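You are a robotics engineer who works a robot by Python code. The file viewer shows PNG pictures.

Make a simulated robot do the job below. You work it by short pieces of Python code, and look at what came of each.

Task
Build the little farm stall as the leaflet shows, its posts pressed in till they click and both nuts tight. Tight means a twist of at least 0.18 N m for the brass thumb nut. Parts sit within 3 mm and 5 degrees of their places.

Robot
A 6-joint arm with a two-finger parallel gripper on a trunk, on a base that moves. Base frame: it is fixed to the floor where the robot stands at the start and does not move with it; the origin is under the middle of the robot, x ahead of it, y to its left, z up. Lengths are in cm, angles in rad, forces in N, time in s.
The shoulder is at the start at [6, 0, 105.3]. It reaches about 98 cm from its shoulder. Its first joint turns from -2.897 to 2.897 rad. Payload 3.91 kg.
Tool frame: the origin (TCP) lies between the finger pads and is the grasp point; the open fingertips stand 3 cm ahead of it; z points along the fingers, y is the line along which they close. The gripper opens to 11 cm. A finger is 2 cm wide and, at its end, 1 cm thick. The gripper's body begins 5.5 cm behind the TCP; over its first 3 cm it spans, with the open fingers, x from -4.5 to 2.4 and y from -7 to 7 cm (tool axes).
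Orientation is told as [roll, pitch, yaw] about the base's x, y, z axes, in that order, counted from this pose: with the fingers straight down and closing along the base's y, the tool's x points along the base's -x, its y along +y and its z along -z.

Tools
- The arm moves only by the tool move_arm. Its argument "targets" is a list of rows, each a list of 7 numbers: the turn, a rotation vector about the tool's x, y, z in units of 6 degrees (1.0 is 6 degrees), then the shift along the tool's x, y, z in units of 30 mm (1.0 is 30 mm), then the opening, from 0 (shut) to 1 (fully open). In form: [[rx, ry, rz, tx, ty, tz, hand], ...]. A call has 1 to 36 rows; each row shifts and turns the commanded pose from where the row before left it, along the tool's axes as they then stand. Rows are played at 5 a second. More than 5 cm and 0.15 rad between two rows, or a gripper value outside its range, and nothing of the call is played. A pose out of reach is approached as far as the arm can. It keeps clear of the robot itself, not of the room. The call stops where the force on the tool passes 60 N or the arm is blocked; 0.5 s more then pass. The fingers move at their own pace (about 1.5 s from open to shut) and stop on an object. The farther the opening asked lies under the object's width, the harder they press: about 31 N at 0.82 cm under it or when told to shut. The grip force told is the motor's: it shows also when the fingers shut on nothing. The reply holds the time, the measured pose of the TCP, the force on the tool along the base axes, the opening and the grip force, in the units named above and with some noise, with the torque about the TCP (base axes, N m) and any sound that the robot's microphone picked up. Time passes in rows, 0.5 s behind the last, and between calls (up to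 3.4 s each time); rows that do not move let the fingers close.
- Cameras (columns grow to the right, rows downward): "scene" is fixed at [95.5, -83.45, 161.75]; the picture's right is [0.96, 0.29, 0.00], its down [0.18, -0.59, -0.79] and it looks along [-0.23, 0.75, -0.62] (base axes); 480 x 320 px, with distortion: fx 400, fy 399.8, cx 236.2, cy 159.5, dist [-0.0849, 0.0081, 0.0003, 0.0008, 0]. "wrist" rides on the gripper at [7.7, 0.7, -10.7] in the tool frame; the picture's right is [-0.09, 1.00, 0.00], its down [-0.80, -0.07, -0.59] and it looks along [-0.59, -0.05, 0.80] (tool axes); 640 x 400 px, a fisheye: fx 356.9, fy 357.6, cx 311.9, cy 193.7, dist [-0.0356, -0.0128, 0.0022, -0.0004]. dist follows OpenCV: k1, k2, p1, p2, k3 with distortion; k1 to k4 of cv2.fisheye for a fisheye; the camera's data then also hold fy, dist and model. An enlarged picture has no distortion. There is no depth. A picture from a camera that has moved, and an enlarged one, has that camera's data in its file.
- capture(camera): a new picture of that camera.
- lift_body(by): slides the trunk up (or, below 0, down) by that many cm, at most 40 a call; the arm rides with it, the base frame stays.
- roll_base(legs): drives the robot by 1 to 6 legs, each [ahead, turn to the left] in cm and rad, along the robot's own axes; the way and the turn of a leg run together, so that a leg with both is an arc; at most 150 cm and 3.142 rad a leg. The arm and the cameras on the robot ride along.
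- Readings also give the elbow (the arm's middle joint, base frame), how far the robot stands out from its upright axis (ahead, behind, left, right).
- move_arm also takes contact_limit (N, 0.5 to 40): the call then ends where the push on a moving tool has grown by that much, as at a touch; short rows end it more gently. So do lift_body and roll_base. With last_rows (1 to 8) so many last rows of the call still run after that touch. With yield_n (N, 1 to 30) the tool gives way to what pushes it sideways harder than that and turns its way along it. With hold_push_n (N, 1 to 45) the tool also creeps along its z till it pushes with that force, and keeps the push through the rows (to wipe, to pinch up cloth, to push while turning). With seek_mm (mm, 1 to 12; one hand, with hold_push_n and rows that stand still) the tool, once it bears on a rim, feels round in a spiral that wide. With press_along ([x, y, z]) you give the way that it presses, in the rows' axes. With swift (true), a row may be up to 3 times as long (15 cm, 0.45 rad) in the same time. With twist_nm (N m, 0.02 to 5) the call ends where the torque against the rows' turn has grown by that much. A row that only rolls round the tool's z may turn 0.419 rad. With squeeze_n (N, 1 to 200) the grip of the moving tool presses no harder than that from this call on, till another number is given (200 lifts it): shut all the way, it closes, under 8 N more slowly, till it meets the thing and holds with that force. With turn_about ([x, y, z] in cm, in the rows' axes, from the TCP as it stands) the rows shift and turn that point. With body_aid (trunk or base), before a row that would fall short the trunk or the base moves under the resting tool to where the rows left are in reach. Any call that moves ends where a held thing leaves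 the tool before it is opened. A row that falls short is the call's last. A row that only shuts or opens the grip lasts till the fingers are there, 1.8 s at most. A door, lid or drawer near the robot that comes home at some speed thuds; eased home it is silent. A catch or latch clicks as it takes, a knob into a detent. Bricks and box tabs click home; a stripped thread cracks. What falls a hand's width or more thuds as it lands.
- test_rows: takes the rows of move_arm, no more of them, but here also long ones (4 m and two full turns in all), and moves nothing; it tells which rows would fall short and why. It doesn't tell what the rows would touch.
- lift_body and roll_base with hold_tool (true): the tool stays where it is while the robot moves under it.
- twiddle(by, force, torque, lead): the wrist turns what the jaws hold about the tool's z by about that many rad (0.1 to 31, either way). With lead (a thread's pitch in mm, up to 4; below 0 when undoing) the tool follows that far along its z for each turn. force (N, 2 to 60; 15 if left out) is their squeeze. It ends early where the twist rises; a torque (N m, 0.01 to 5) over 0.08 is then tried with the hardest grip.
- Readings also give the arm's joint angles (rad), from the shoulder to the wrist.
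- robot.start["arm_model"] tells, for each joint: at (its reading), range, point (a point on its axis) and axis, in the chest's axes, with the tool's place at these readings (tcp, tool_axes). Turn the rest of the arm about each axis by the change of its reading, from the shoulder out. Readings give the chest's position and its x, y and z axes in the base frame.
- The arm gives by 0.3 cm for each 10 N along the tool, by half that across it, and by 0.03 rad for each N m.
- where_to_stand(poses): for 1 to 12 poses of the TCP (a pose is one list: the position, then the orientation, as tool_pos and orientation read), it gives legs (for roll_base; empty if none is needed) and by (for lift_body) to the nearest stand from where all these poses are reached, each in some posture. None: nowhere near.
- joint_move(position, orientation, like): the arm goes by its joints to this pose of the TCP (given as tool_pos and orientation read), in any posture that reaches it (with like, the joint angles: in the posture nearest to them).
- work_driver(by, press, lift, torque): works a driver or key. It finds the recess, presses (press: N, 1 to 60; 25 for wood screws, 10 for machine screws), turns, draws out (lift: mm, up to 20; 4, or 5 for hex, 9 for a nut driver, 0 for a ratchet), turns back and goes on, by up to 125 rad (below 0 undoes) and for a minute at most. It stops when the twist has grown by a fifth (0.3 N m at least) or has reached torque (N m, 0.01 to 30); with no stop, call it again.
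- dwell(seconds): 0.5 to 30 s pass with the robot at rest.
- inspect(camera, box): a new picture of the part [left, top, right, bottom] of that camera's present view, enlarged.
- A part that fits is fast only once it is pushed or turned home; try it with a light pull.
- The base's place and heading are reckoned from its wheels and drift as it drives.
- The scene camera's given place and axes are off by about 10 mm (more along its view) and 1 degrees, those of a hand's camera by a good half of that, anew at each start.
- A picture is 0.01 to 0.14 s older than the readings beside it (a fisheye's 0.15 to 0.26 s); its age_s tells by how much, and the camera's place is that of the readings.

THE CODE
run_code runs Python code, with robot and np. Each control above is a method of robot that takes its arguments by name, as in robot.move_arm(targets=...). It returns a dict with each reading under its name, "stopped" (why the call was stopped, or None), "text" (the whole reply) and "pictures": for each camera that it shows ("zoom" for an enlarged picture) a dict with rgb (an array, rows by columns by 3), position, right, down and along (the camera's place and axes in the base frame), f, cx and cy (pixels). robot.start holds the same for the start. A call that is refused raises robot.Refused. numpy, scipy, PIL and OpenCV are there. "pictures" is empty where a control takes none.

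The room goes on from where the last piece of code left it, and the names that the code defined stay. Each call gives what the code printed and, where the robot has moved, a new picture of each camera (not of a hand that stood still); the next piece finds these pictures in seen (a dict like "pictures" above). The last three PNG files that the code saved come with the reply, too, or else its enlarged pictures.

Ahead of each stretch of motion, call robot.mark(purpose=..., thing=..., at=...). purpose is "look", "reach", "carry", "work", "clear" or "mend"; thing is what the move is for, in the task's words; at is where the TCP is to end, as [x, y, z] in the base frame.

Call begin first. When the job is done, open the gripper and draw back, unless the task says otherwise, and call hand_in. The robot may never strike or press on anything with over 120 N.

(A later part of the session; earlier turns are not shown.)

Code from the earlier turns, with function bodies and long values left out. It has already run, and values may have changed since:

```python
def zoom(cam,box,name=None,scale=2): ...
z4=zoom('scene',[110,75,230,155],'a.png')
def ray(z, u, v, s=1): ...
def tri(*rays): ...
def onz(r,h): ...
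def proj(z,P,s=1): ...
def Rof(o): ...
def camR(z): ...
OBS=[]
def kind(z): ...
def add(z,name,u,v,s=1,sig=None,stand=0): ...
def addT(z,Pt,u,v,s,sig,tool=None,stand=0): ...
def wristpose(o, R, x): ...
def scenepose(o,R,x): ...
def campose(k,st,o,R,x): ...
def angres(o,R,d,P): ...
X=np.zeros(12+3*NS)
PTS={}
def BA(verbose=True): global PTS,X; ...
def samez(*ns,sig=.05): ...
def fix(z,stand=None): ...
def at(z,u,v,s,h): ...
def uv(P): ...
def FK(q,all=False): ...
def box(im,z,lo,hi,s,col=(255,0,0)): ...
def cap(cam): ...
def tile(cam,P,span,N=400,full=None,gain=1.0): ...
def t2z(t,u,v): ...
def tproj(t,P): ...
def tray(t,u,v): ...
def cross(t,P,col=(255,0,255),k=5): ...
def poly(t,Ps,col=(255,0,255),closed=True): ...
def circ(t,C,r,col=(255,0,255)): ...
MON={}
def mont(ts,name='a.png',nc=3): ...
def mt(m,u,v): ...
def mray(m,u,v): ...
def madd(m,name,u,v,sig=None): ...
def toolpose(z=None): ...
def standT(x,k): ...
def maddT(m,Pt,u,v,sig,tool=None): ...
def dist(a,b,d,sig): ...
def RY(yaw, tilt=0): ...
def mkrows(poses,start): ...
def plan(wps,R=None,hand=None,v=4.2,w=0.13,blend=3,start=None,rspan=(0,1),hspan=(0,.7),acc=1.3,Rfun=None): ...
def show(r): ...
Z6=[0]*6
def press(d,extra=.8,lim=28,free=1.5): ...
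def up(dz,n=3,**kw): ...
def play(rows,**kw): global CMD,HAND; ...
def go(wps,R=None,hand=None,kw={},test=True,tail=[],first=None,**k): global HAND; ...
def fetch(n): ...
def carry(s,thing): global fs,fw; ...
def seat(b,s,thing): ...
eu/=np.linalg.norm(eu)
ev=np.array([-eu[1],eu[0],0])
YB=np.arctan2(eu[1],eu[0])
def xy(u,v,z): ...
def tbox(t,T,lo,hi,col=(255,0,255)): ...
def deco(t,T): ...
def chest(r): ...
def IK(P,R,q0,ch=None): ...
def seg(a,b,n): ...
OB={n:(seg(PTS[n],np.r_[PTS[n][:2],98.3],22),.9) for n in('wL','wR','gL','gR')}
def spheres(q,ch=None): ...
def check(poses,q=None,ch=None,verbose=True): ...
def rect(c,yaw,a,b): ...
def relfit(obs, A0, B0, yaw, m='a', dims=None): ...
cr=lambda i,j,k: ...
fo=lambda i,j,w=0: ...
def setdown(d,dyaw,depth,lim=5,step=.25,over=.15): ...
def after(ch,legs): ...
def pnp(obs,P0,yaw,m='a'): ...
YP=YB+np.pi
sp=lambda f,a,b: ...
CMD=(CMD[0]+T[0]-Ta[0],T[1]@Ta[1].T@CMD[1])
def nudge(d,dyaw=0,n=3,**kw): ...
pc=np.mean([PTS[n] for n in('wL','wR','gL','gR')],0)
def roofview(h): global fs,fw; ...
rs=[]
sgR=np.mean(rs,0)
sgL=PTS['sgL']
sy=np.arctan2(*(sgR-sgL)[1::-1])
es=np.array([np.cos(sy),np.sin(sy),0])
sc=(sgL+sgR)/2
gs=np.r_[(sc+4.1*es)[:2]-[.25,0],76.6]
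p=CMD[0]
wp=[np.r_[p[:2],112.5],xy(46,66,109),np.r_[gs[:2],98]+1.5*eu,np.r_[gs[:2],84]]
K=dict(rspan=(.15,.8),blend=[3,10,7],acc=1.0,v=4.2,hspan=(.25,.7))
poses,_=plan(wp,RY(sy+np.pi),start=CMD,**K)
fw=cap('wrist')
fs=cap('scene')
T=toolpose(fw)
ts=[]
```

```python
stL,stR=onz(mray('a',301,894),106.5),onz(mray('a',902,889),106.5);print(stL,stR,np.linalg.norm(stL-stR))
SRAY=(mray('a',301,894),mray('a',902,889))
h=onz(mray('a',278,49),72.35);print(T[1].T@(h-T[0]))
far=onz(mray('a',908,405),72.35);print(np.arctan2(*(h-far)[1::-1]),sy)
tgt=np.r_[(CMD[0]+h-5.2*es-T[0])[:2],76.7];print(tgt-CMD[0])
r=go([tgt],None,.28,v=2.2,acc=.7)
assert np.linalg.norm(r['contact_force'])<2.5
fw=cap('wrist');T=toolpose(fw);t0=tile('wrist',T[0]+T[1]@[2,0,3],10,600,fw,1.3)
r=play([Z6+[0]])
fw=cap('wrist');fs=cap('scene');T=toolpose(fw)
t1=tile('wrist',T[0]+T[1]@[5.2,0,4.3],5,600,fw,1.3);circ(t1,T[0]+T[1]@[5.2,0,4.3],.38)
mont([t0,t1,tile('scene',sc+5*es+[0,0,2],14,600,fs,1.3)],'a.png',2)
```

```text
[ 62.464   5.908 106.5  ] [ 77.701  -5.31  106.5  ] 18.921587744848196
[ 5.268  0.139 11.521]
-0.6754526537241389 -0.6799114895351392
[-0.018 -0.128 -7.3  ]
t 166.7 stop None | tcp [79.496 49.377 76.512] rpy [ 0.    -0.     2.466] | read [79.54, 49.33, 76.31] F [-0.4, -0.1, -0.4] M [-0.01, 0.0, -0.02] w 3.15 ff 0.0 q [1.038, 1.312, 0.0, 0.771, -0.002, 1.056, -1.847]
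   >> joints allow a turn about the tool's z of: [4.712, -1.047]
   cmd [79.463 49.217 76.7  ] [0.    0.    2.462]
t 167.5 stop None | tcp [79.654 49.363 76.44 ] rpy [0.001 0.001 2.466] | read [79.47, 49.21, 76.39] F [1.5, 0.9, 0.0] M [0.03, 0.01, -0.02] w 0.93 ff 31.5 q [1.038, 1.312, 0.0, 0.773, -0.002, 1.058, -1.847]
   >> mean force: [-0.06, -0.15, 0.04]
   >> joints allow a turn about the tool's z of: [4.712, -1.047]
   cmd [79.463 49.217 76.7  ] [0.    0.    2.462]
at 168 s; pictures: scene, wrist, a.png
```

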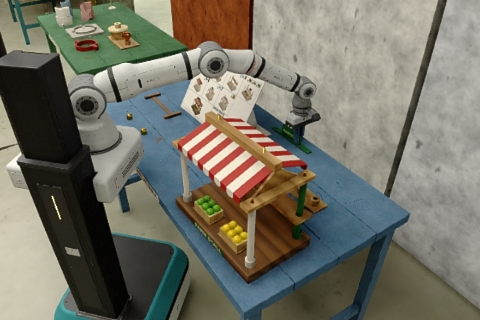

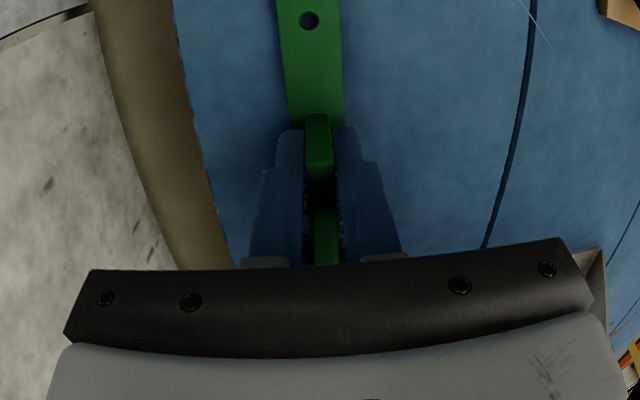

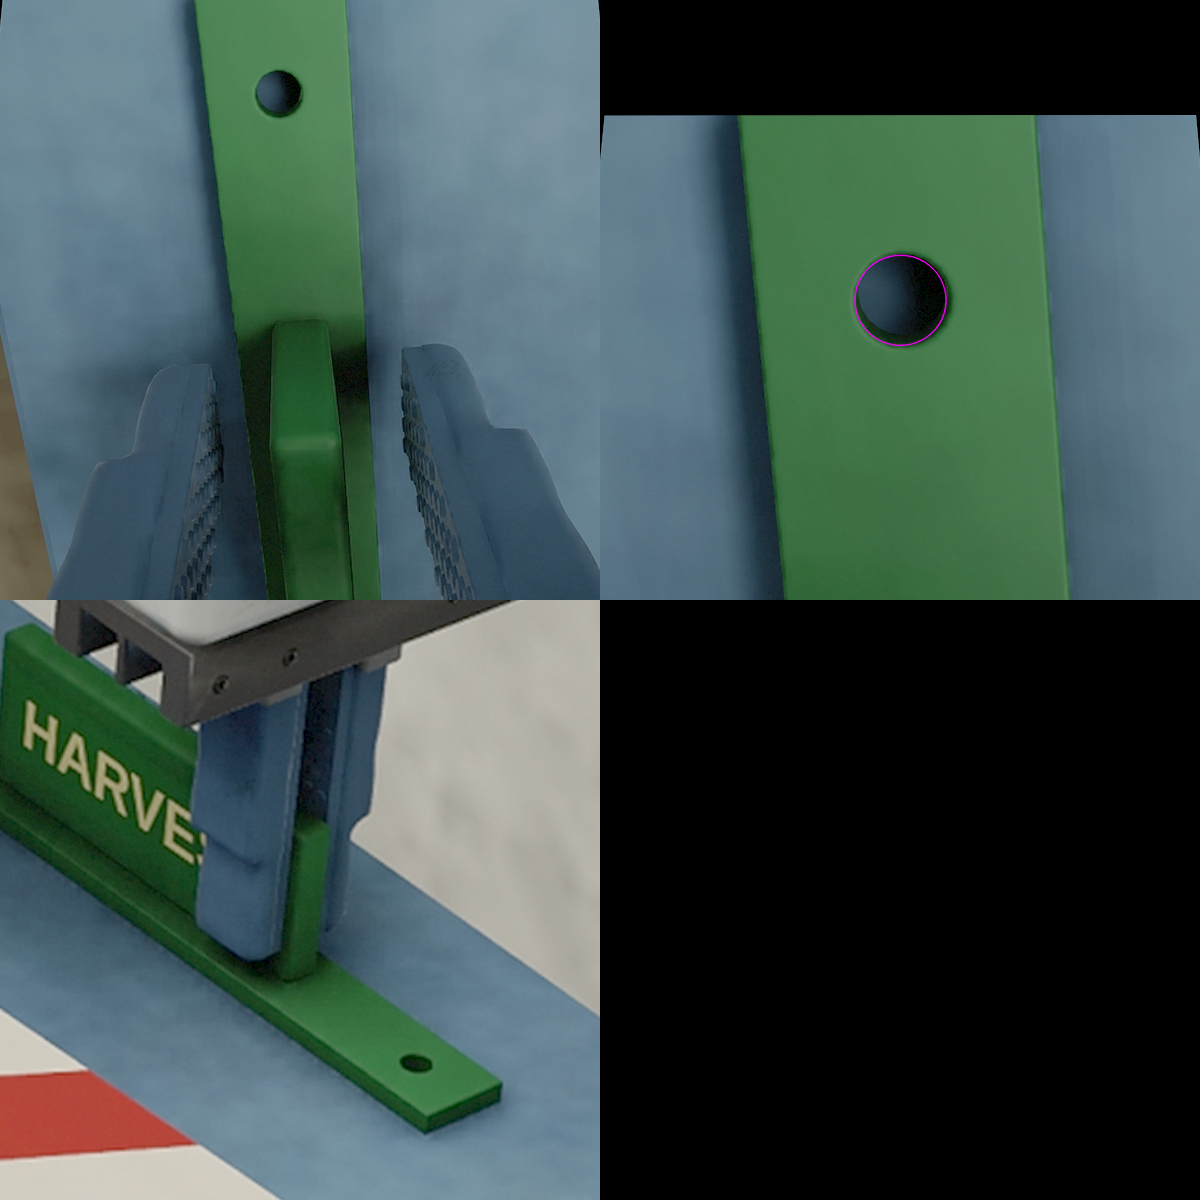

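```python
ys=np.arctan2(*(stR-stL)[1::-1]);print(ys,YB)
tgt=np.r_[((stR+stL)/2+4.3*eu)[:2]-[.25,0],111.9]
robot.mark(purpose='carry',thing='sign',at=[tgt[0],tgt[1],109.7])
p=CMD[0]
wp=[np.r_[p[:2],94]+3*eu,xy(48,70,111),np.r_[tgt[:2],114.5],tgt]
K=dict(rspan=(.15,.8),blend=[7,10,3],acc=.8,v=4)
poses,_=plan(wp,RY(YP),start=CMD,**K);q=check(poses)
r=go(wp,RY(YP),**K)
def signview():
    global fw,fs,T
    fw=cap('wrist');fs=cap('scene');T=toolpose(fw);zt=T[0][2]-4.25
    t1=tile('wrist',T[0]+T[1]@[5.2,0,4.3],3.5,600,fw,1.2)
    t2=tile('wrist',T[0]+T[1]@[2,0,4.3],12,600,fw,1.2)
    ts=[t1,t2]
    for s in(stL,stR):
        t=tile('scene',np.r_[s[:2],106.2],6,600,fs,1.2);circ(t,np.r_[s[:2],zt],.4);cross(t,s,(0,255,255));ts.append(t)
    mont(ts,'a.png',2)
signview()
```

```text
-0.6346521113877287 -0.6380542216660784
24 ikerr 0.0 {'wL': (18.8, 'upper', 0), 'wR': (14.9, 'fing', 23), 'gL': (15.5, 'elbow', 0), 'gR': (15.0, 'fing', 23), 'leaf': (5.6, 'fore', 0), 'roof': (4.7, 'fing', 23)} 
  qmin [ 1.042  0.374  0.     0.756 -0.     1.059 -2.668] qmax [ 1.821  1.295  0.     1.524  0.     1.335 -1.846]
t 172.8 stop None | tcp [ 73.599  -2.196 111.934] rpy [0.004 0.    2.508] | read [73.53, -2.16, 111.94] F [0.4, -0.6, -0.5] M [-0.03, -0.04, -0.01] w 0.93 ff 31.0 q [1.817, 0.391, 0.0, 1.51, -0.003, 1.243, -2.669]
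   >> joints allow a turn about the tool's z of: [5.585, -0.349]
   cmd [ 73.286  -2.262 111.9  ] [0.    0.    2.504]
at 173 s; pictures: scene, wrist, a.png
```

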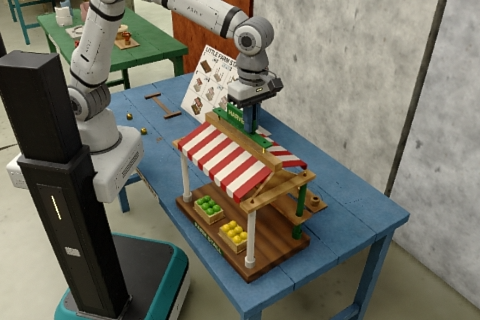

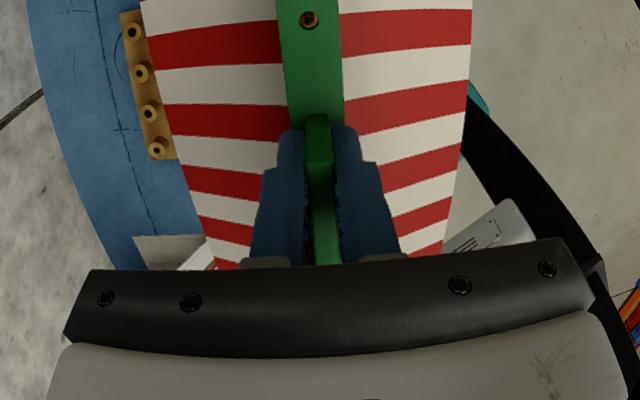

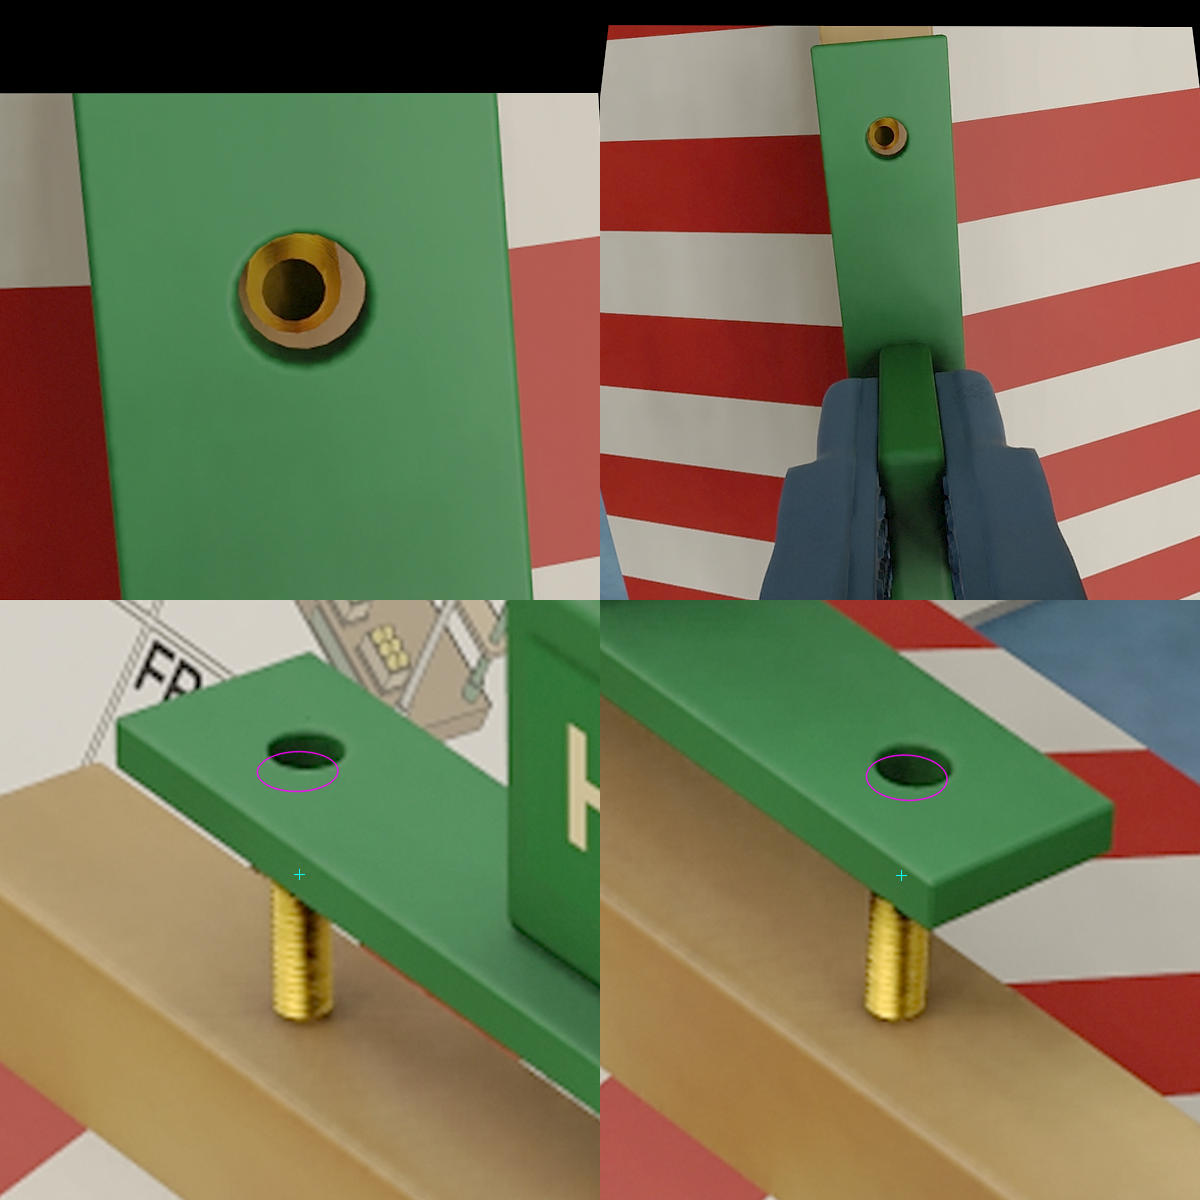

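```python
Hh=tri(mray('a',302,300),mray('a',913,766));St=tri(mray('a',294,290),SRAY[1]);print(Hh,St,uv(St[0]-Hh[0]))
r=nudge(-.11*eu+.01*ev+[0,0,-.55],0)
signview()
```

```text
(array([ 77.781,  -5.32 , 107.837]), array([0.016, 0.016])) (array([ 77.692,  -5.184, 106.411]), array([0.017, 0.017])) [-0.152  0.056 -1.425]
t 173.7 stop None | tcp [ 73.6    -2.019 111.328] rpy [ 0.004 -0.001  2.509] | read [73.69, -2.17, 111.32] F [0.0, 0.3, -0.4] M [0.03, 0.0, -0.03] w 0.93 ff 31.2 q [1.813, 0.394, 0.0, 1.524, -0.003, 1.225, -2.667]
   >> joints allow a turn about the tool's z of: [5.585, -0.349]
   cmd [ 73.204  -2.189 111.35 ] [0.    0.    2.504]
at 174 s; pictures: scene, wrist, a.png
```

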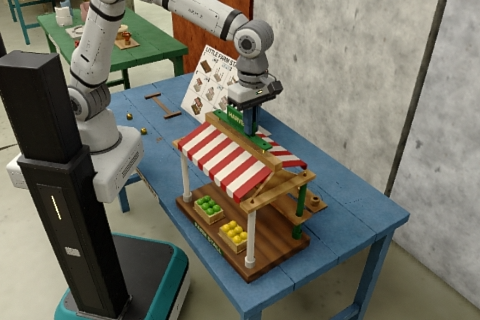

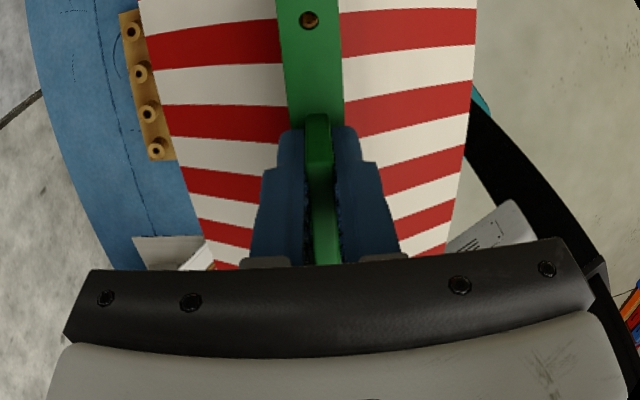

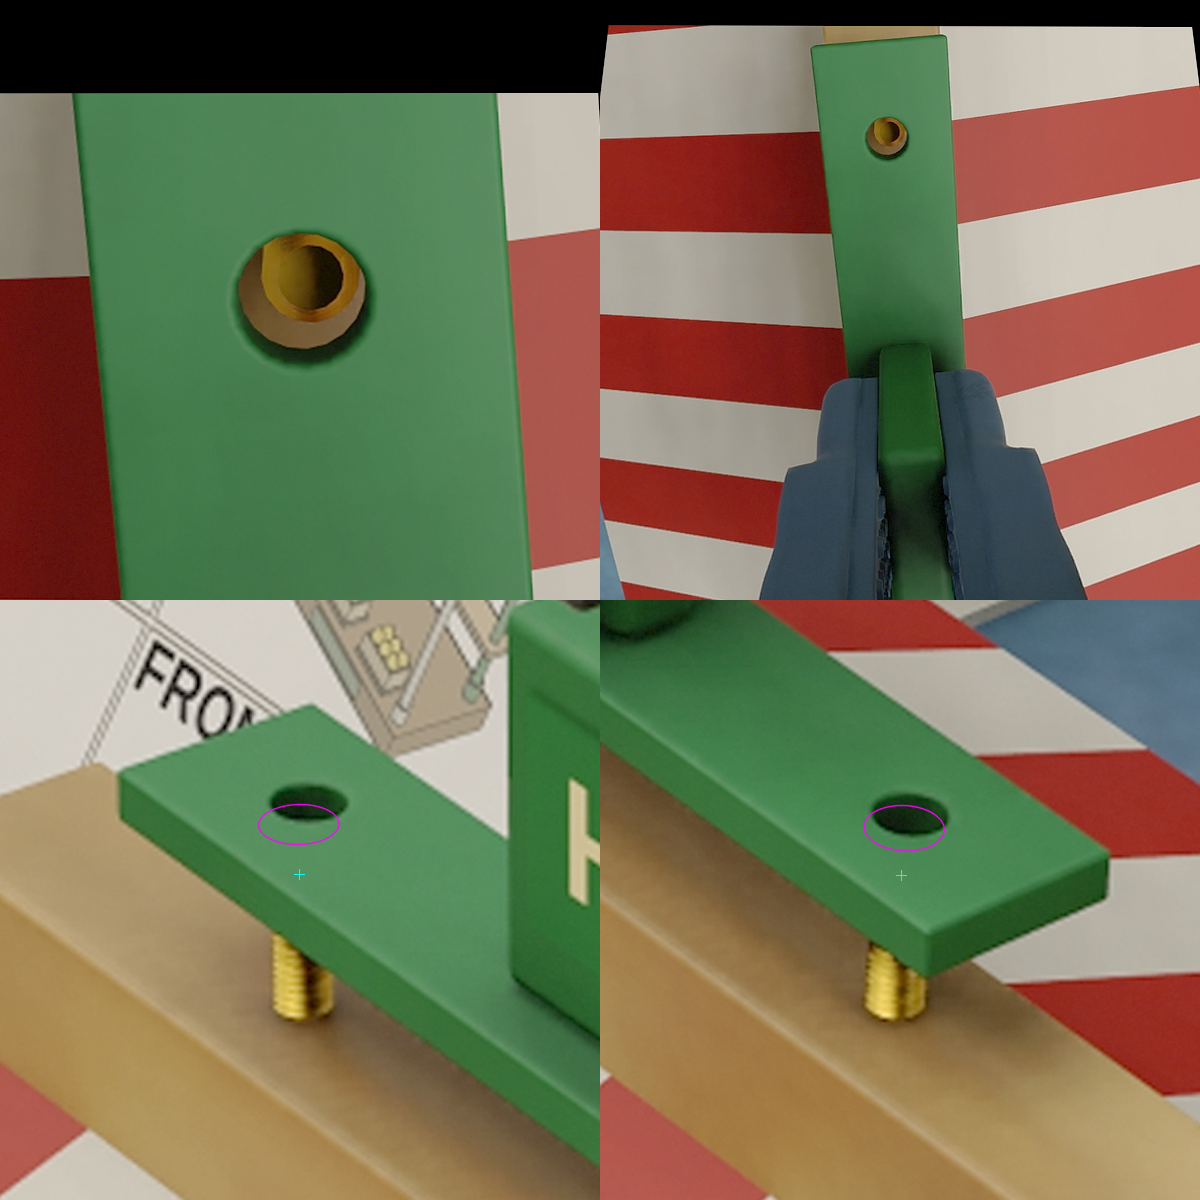

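```python
r=setdown(-.07*ev,.003,1.85,lim=6,step=.2,over=.3)
signview()
```

```text
t 176.6 stop stopped in row 11: the force on the tool changed by as much as was asked; the commanded pose now lies on the row's line, as far along as the tool got | tcp [ 73.428  -1.909 109.578] rpy [ 0.003 -0.001  2.507] | read [73.4, -2.17, 109.47] F [-0.1, 1.1, 0.9] M [-0.04, -0.07, -0.02] w 0.93 ff 31.0 q [1.815, 0.401, 0.0, 1.562, -0.003, 1.18, -2.667]
   >> joints allow a turn about the tool's z of: [5.585, -0.349]
   >> stopped in row 11: the force on the tool changed by as much as was asked; the commanded pose now lies on the row's line, as far along as the tool got
   cmd [ 73.428  -1.909 109.578] [ 0.003 -0.001  2.507]
sank 1.7496499650775803 of 1.85
at 177 s; pictures: scene, wrist, a.png
```

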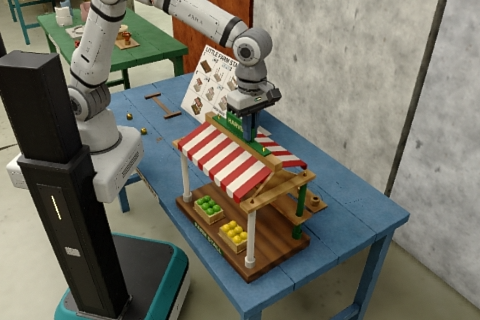

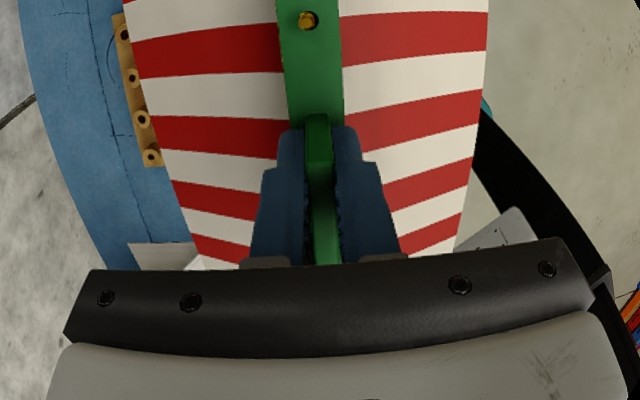

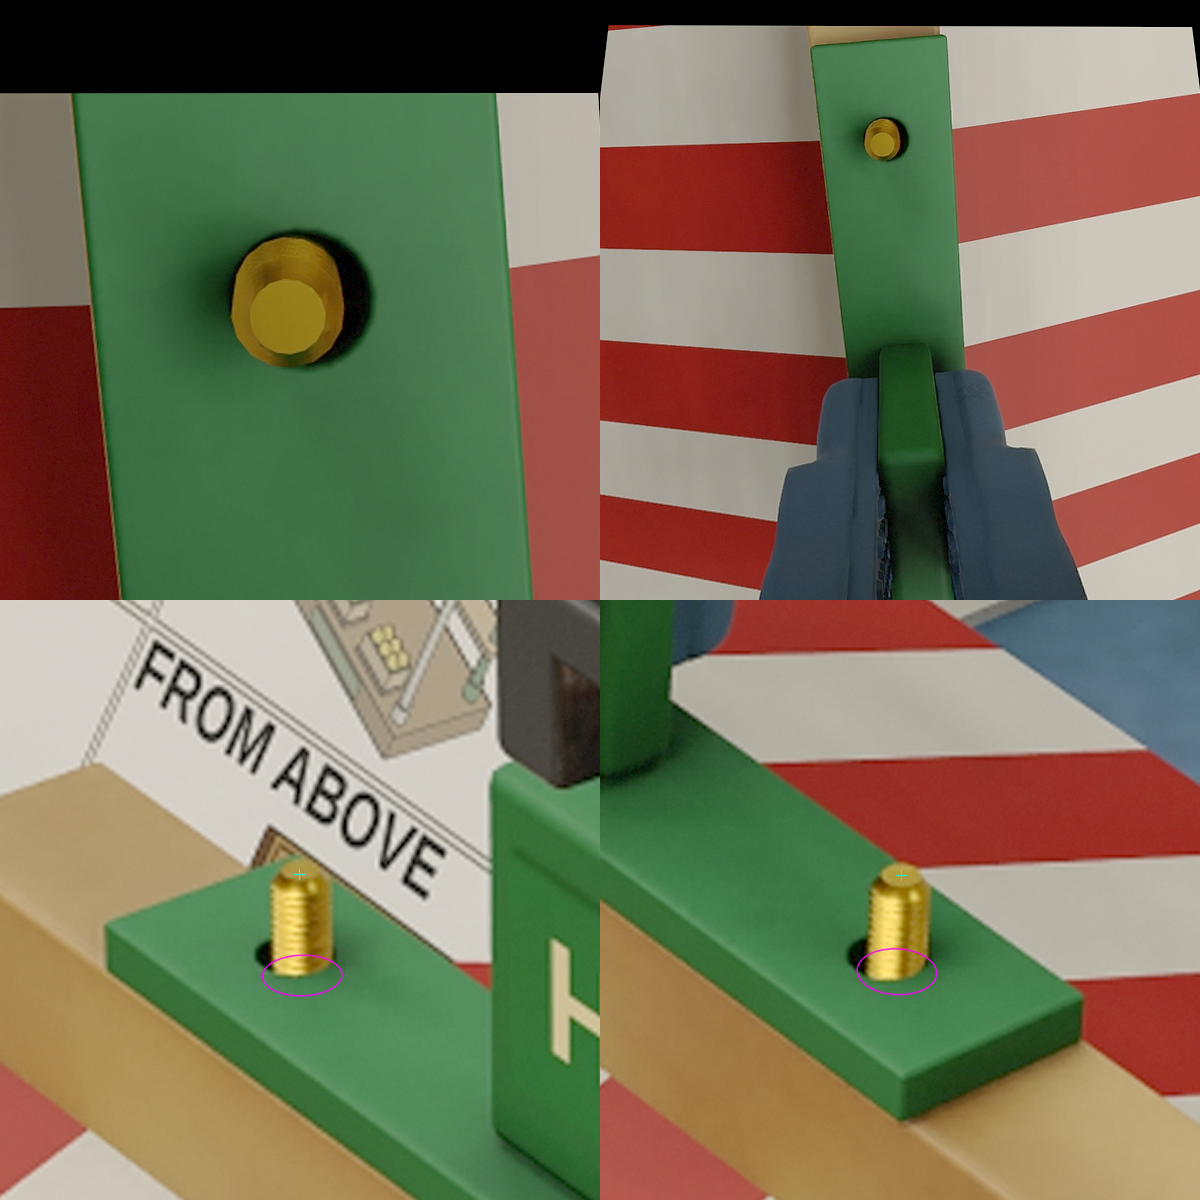

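```python
n2=at(z4,275,447,2,73.3);n1=at(z4,161,331,2,73.3);print(n1,n2)
p=CMD[0]
robot.mark(purpose='clear',thing='sign',at=[p[0],p[1],115])
play([Z6+[0.27]])
g=np.r_[n2[:2]-[.3,.1],80]
robot.mark(purpose='reach',thing='brass thumb nut',at=[g[0],g[1],75.2])
wp=[np.r_[p[:2],116.5],xy(30,50,115),xy(0,49.5,101),np.r_[g[:2],90],g]
K=dict(blend=[2.5,12,10,5],acc=1.0,v=4.4,hspan=(.15,.7))
poses,_=plan(wp,RY(YP),start=CMD,**K);q=check(poses[2:]+[(np.r_[g[:2],75],RY(YP),0)])
r=go(wp,RY(YP),.4,**K)
def nutview(P):
    global fw,fs,T
    fw=cap('wrist');fs=cap('scene');T=toolpose(fw)
    ts=[tile('wrist',P,6,600,fw,1.2),tile('scene',P,6,600,fs,1.2)]
    mont(ts,'a.png',2)
nutview(n2)
```

```text
[ 6.112 47.589 73.3  ] [17.647 38.709 73.3  ]
t 177.3 stop None | tcp [ 73.426  -1.918 109.56 ] rpy [ 0.003 -0.002  2.507] | read [73.41, -2.18, 109.44] F [-0.5, 0.3, 0.7] M [0.02, 0.02, -0.03] w 3.02 ff 0.0 q [1.815, 0.401, 0.0, 1.562, -0.003, 1.178, -2.667]
   >> mean force: [-0.06, -0.04, 0.8]
   >> joints allow a turn about the tool's z of: [5.585, -0.349]
   cmd [ 73.162  -2.245 109.578] [0.    0.    2.507]
25 ikerr 0.0 {'wL': (15.6, 'fing', 5), 'wR': (16.9, 'fing', 0), 'gL': (13.1, 'fing', 5), 'gR': (17.0, 'fing', 0), 'leaf': (18.1, 'fing', 24), 'roof': (6.8, 'fing', 5)} 
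  qmin [ 0.022 -0.1    0.     1.477 -0.003 -0.033 -2.67 ] qmax [ 1.821  0.729  0.     2.488  0.001  1.323 -0.866]
t 183.0 stop None | tcp [17.575 38.72  79.868] rpy [0.002 0.001 2.509] | read [17.59, 38.59, 79.7] F [-0.6, -0.3, -0.5] M [0.02, 0.01, 0.0] w 4.3 ff 0.1 q [0.03, 0.574, 0.0, 2.475, -0.01, 0.096, -0.871]
   >> joints allow a turn about the tool's z of: [4.014, -2.094]
   cmd [17.347 38.609 80.   ] [0.    0.    2.504]
at 183 s; pictures: scene, wrist, a.png
```

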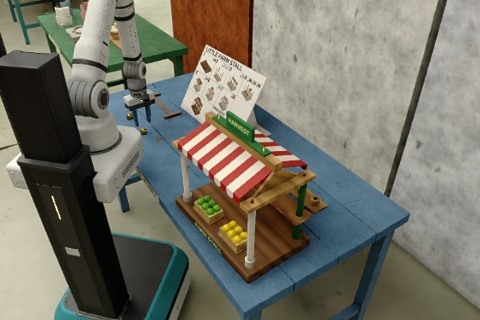

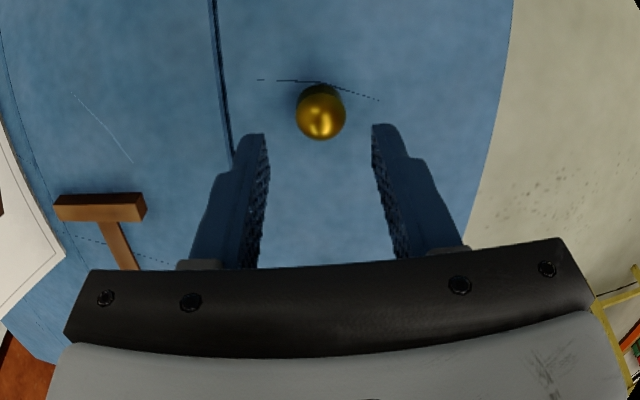

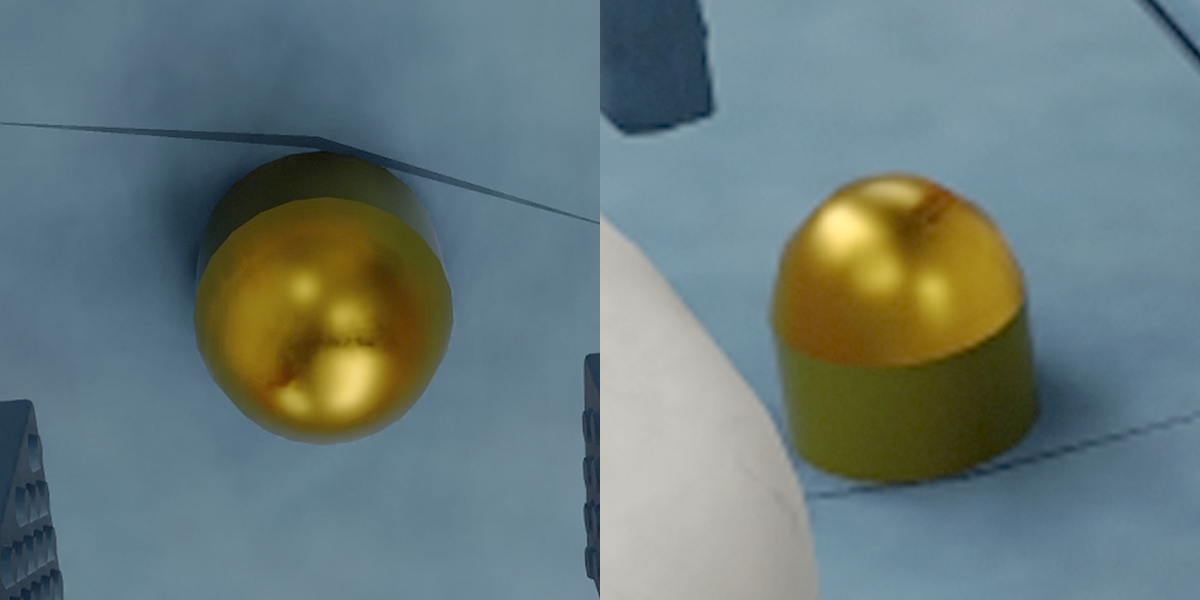

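```python
N,e=tri(mray('a',324,315),mray('a',899,302));print(N,e)
Nw=onz(mray('a',324,315),73.15);print(Nw,T[1].T@(Nw-T[0]))
tgt=np.r_[(CMD[0]+Nw-T[0])[:2],75.3]
r=go([tgt],None,.33,v=1.2,acc=.5,kw=dict(contact_limit=4))
nutview(n2)
ts=MON['a'][0]
for t in ts:
    circ(t,T[0]+T[1]@[0,0,2.0],1.3);circ(t,T[0]+T[1]@[0,0,3.3],1.3,(0,255,255))
mont(ts,'a.png')
```

```text
[17.489 38.688 73.279] [0.137 0.137]
[17.309 38.675 73.15 ] [-0.197  0.183  6.718]
t 185.6 stop None | tcp [17.288 38.669 75.376] rpy [0.003 0.003 2.508] | read [17.21, 38.39, 75.04] F [0.2, -0.2, -0.4] M [0.05, -0.01, -0.01] w 3.55 ff 0.0 q [0.019, 0.723, 0.0, 2.445, -0.007, -0.023, -0.866]
   >> joints allow a turn about the tool's z of: [4.363, -2.618]
   cmd [17.081 38.564 75.3  ] [0.    0.    2.504]
at 186 s; pictures: scene, wrist, a.png
```

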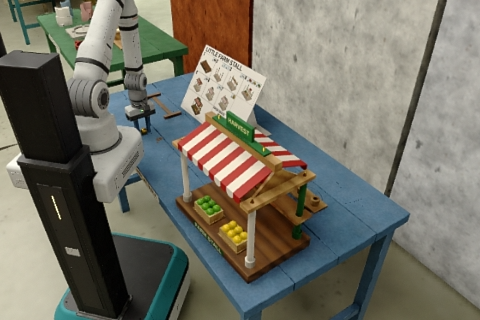

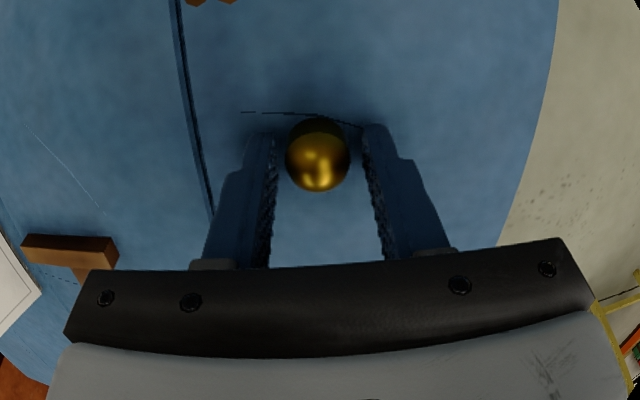

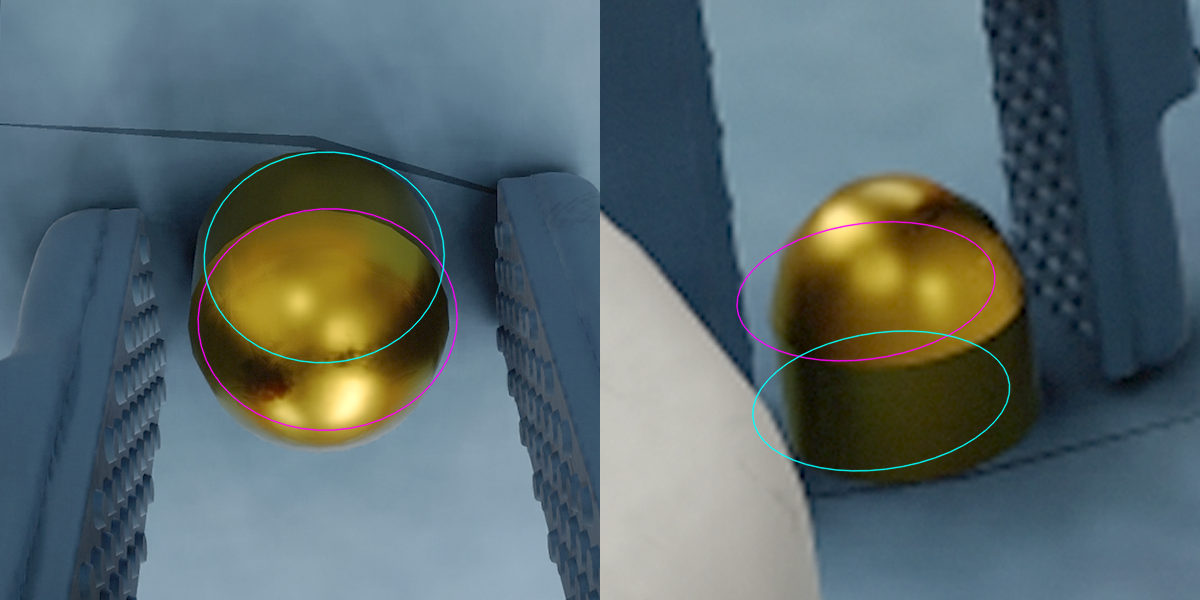

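```python
def intool(wuv,suv,cuv,corner):
    o,d=mray('a',*cuv);C=T[0]+T[1]@np.array(corner,float);sh=(C-o)-d*((C-o)@d)
    o2,d2=mray('a',*suv);P,e=tri(mray('a',*wuv),(o2+sh,d2));print('shift',sh,'in tool',T[1].T@(P-T[0]),e);return T[1].T@(P-T[0])
nt=intool((319,320),(899,302),(1107,379),[1,-1.8,3])
```

```text
shift [-0.261 -0.024  0.185] in tool [ 0.111 -0.062  1.89 ] [0.017 0.017]
at 186 s; pictures: none, as the robot has not moved
```

```python
r=play([Z6+[0]])
assert 2.2<r['grip_width']<2.8
def tostud(s):
    tgt=np.r_[s[:2]-[.33,-.04],112.9]
    robot.mark(purpose='carry',thing='brass thumb nut',at=[tgt[0],tgt[1],109.6])
    p=CMD[0]
    wp=[np.r_[p[:2],90]+1*ev,xy(0,49.5,103),xy(30,50,115),np.r_[tgt[:2],116],tgt]
    K=dict(blend=[8,10,12,3],acc=.9,v=4.4)
    poses,_=plan(wp,None,start=CMD,**K);q=check(poses)
    return go(wp,None,**K)
def studview(s):
    global fw,fs,T
    fw=cap('wrist');fs=cap('scene');T=toolpose(fw)
    P=(T[0]+T[1]@[0,0,2]+s)/2
    ts=[tile('wrist',P,7,700,fw,1.2),tile('scene',P,8,700,fs,1.2)]
    circ(ts[0],T[0]+T[1]@[0,0,1.95],1.3)
    for t in ts: cross(t,s,(0,255,255))
    mont(ts,'a.png',2)
r=tostud(stR);studview(stR)
```

```text
t 186.3 stop None | tcp [17.288 38.679 75.356] rpy [0.004 0.003 2.508] | read [17.21, 38.4, 75.03] F [0.7, 0.6, -0.6] M [0.0, 0.02, -0.02] w 2.5 ff 30.6 q [0.019, 0.724, 0.0, 2.445, -0.005, -0.023, -0.866]
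   >> mean force: [-0.35, 0.27, -0.04]
   >> joints allow a turn about the tool's z of: [4.363, -2.618]
   cmd [17.081 38.564 75.3  ] [0.    0.    2.504]
28 ikerr 0.0 {'wL': (15.7, 'fing', 19), 'wR': (12.7, 'fing', 27), 'gL': (12.8, 'fing', 18), 'gR': (12.8, 'fing', 27), 'leaf': (18.3, 'fing', 0), 'roof': (5.4, 'fing', 27)} 
  qmin [ 0.014 -0.11   0.     1.29  -0.008 -0.011 -2.707] qmax [ 1.86   0.7    0.     2.476  0.003  1.372 -0.853]
t 192.4 stop None | tcp [ 77.788  -5.032 112.991] rpy [0.002 0.002 2.509] | read [77.67, -5.13, 112.66] F [-0.3, 0.4, -0.8] M [0.01, -0.01, 0.02] w 2.48 ff 30.6 q [1.854, 0.503, 0.0, 1.309, -0.005, 1.328, -2.705]
   >> joints allow a turn about the tool's z of: [5.585, -0.175]
   cmd [ 77.371  -5.27  112.9  ] [0.    0.    2.504]
at 192 s; pictures: scene, wrist, a.png
```

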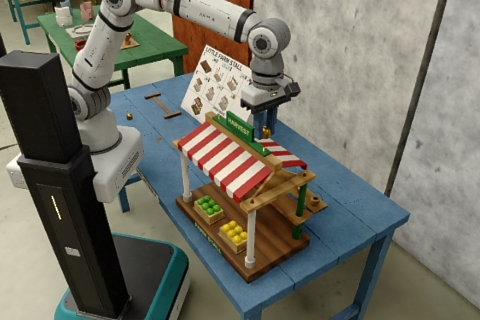

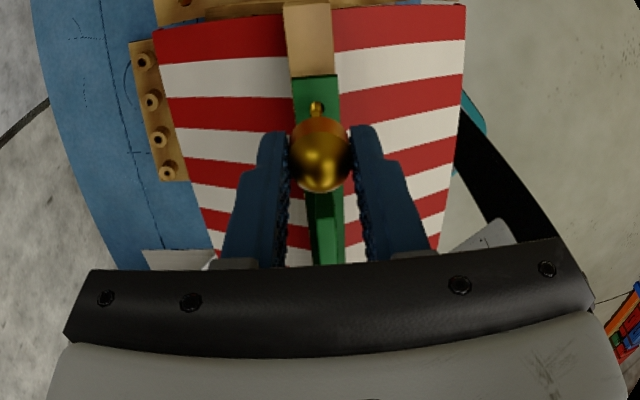

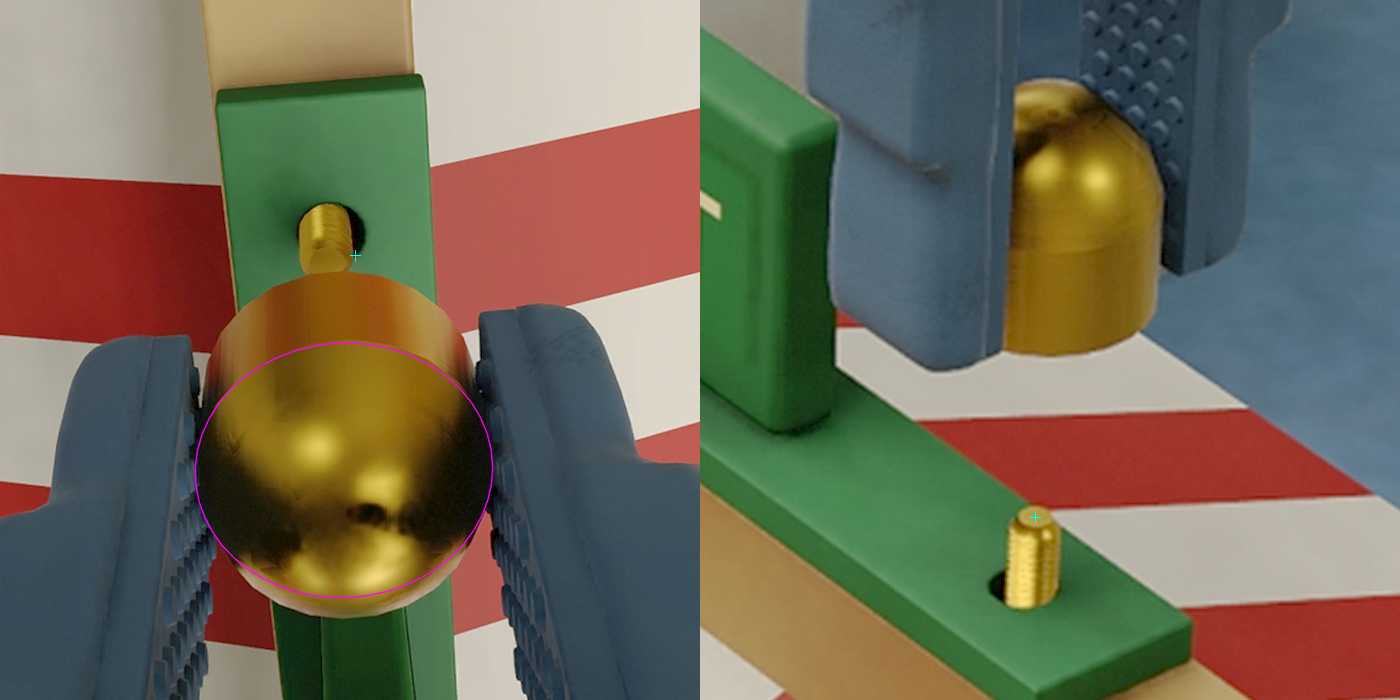

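```python
N,e=tri(mray('a',343,468),mray('a',1048,194));S,e2=tri(mray('a',327,262),mray('a',1035,517));print(N,e,S,e2,S-N,uv(S-N),T[1].T@(N-T[0]))
d=S-N;assert np.hypot(*d[:2])<.4
SGN=[onz(mray('a',u,v),S[2]-1.0)-S for u,v in((216,103),(427,87))];print([uv(a) for a in SGN])
r=nudge(d+[0,0,1.3+.4],0,n=4)
studview(stR)
```

```text
[ 77.615  -4.922 110.652] [0.043 0.043] [ 77.673  -4.928 106.212] [0.062 0.062] [ 0.057 -0.006 -4.44 ] [ 0.05   0.029 -4.44 ] [-0.209  0.009  2.339]
[array([ 1.715,  1.172, -1.   ]), array([ 1.717, -1.267, -1.   ])]
t 193.5 stop None | tcp [ 77.875  -4.99  109.925] rpy [0.005 0.003 2.509] | read [77.89, -5.1, 109.9] F [0.3, 0.4, -0.1] M [-0.05, 0.0, -0.02] w 2.48 ff 31.5 q [1.854, 0.52, 0.0, 1.358, -0.005, 1.262, -2.705]
   >> joints allow a turn about the tool's z of: [5.585, -0.175]
   cmd [ 77.428  -5.277 110.16 ] [0.    0.    2.504]
at 194 s; pictures: scene, wrist, a.png
```

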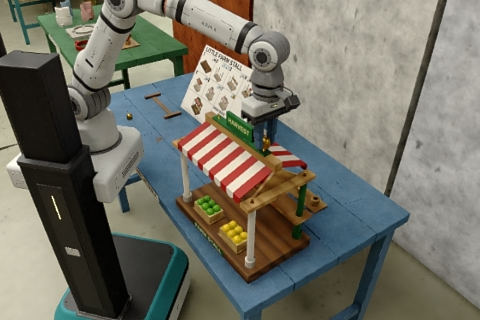

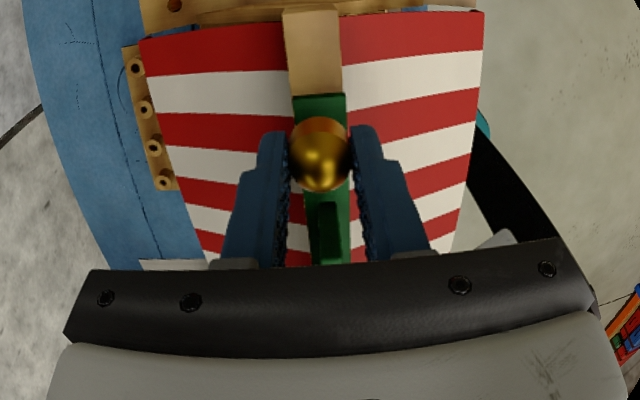

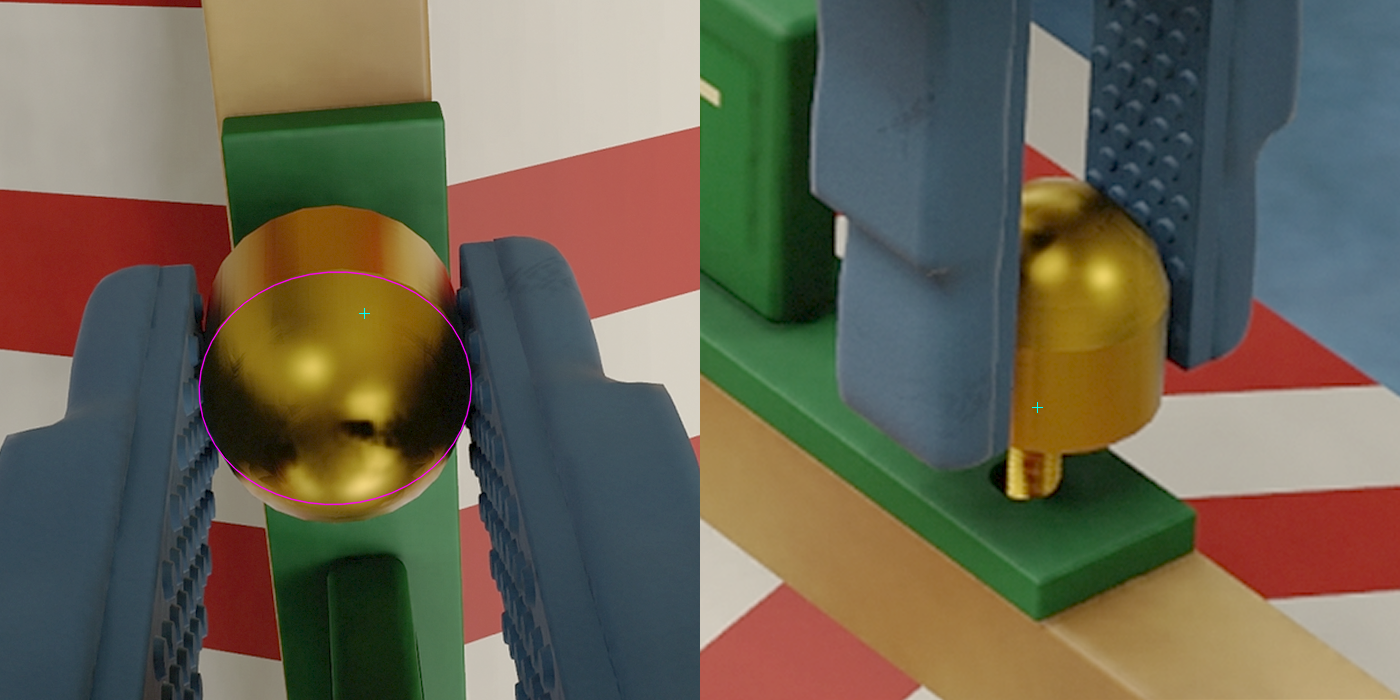

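```python
def nutoff(wdome,sdome,wcorn,SGN,sray):
    N,e=tri(mray('a',*wdome),mray('a',*sdome))
    rs=[sray]
    for (u,v),a in zip(wcorn,SGN):
        o,d=mray('a',u,v);rs.append((o-a,d))
    S,e2=tri(*rs)
    # keep both on their wrist rays
    o,d=mray('a',*wdome);N=o+d*((N-o)@d)
    S=np.mean([o+d*((S-o)@d) for o,d in rs[1:]],0)
    print(N,e,S,e2,'offset',S-N,'uv',uv(S-N));return S-N
d=nutoff((335,387),(1056,291),((222,136),(444,119)),SGN,SRAY[1])
```

```text
[ 77.876  -5.005 107.871] [0.051 0.051] [ 77.732  -5.06  106.278] [0.063 0.037 0.062] offset [-0.144 -0.055 -1.593] uv [-0.083 -0.13  -1.593]
at 194 s; pictures: none, as the robot has not moved
```

```python
r=setdown(d*.85,0,.5,lim=4,step=.1,over=.3)
studview(stR)
```

```text
t 195.4 stop None | tcp [ 77.725  -5.001 109.377] rpy [0.003 0.001 2.506] | read [77.68, -5.19, 109.31] F [-1.4, 0.0, -0.7] M [0.03, 0.01, -0.02] w 2.48 ff 30.8 q [1.855, 0.52, 0.0, 1.379, -0.005, 1.243, -2.705]
   >> joints allow a turn about the tool's z of: [5.585, -0.175]
   cmd [ 77.305  -5.324 109.36 ] [0.    0.    2.504]
sank 0.5472018546246034 of 0.5
at 195 s; pictures: scene, wrist, a.png
```

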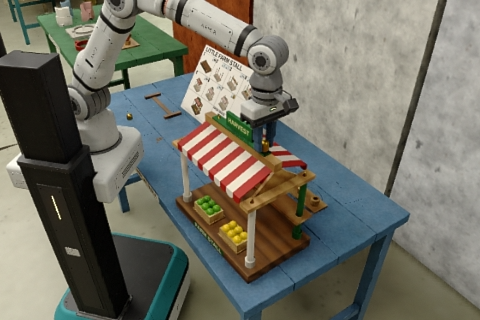

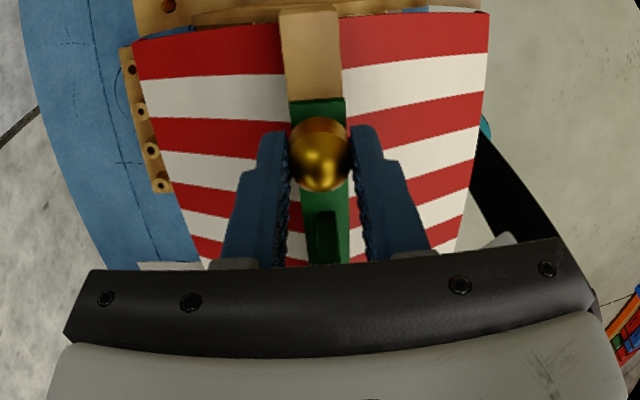

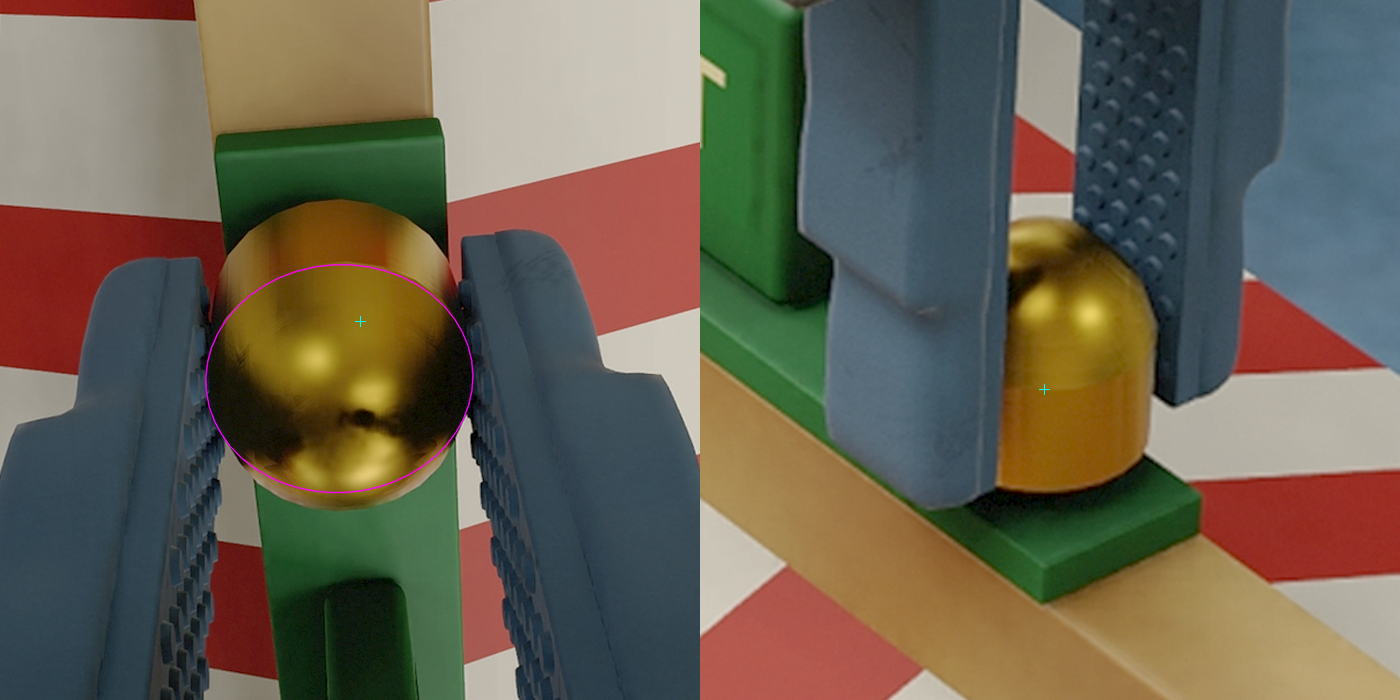

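```python
r=setdown([0,0],0,.3,lim=3,step=.07,over=.15)
studview(stR)
```

```text
t 197.0 stop stopped in row 6: the force on the tool changed by as much as was asked; the commanded pose now lies on the row's line, as far along as the tool got | tcp [ 77.699  -4.989 109.257] rpy [0.003 0.001 2.509] | read [77.57, -5.07, 109.22] F [0.5, 0.3, 1.1] M [0.04, 0.0, 0.05] w 2.48 ff 30.9 q [1.854, 0.52, 0.0, 1.381, -0.003, 1.239, -2.705]
   >> joints allow a turn about the tool's z of: [5.585, -0.175]
   >> stopped in row 6: the force on the tool changed by as much as was asked; the commanded pose now lies on the row's line, as far along as the tool got
   cmd [ 77.699  -4.989 109.257] [0.003 0.001 2.509]
sank 0.12054239187142457 of 0.3
at 197 s; pictures: scene, wrist, a.png
```

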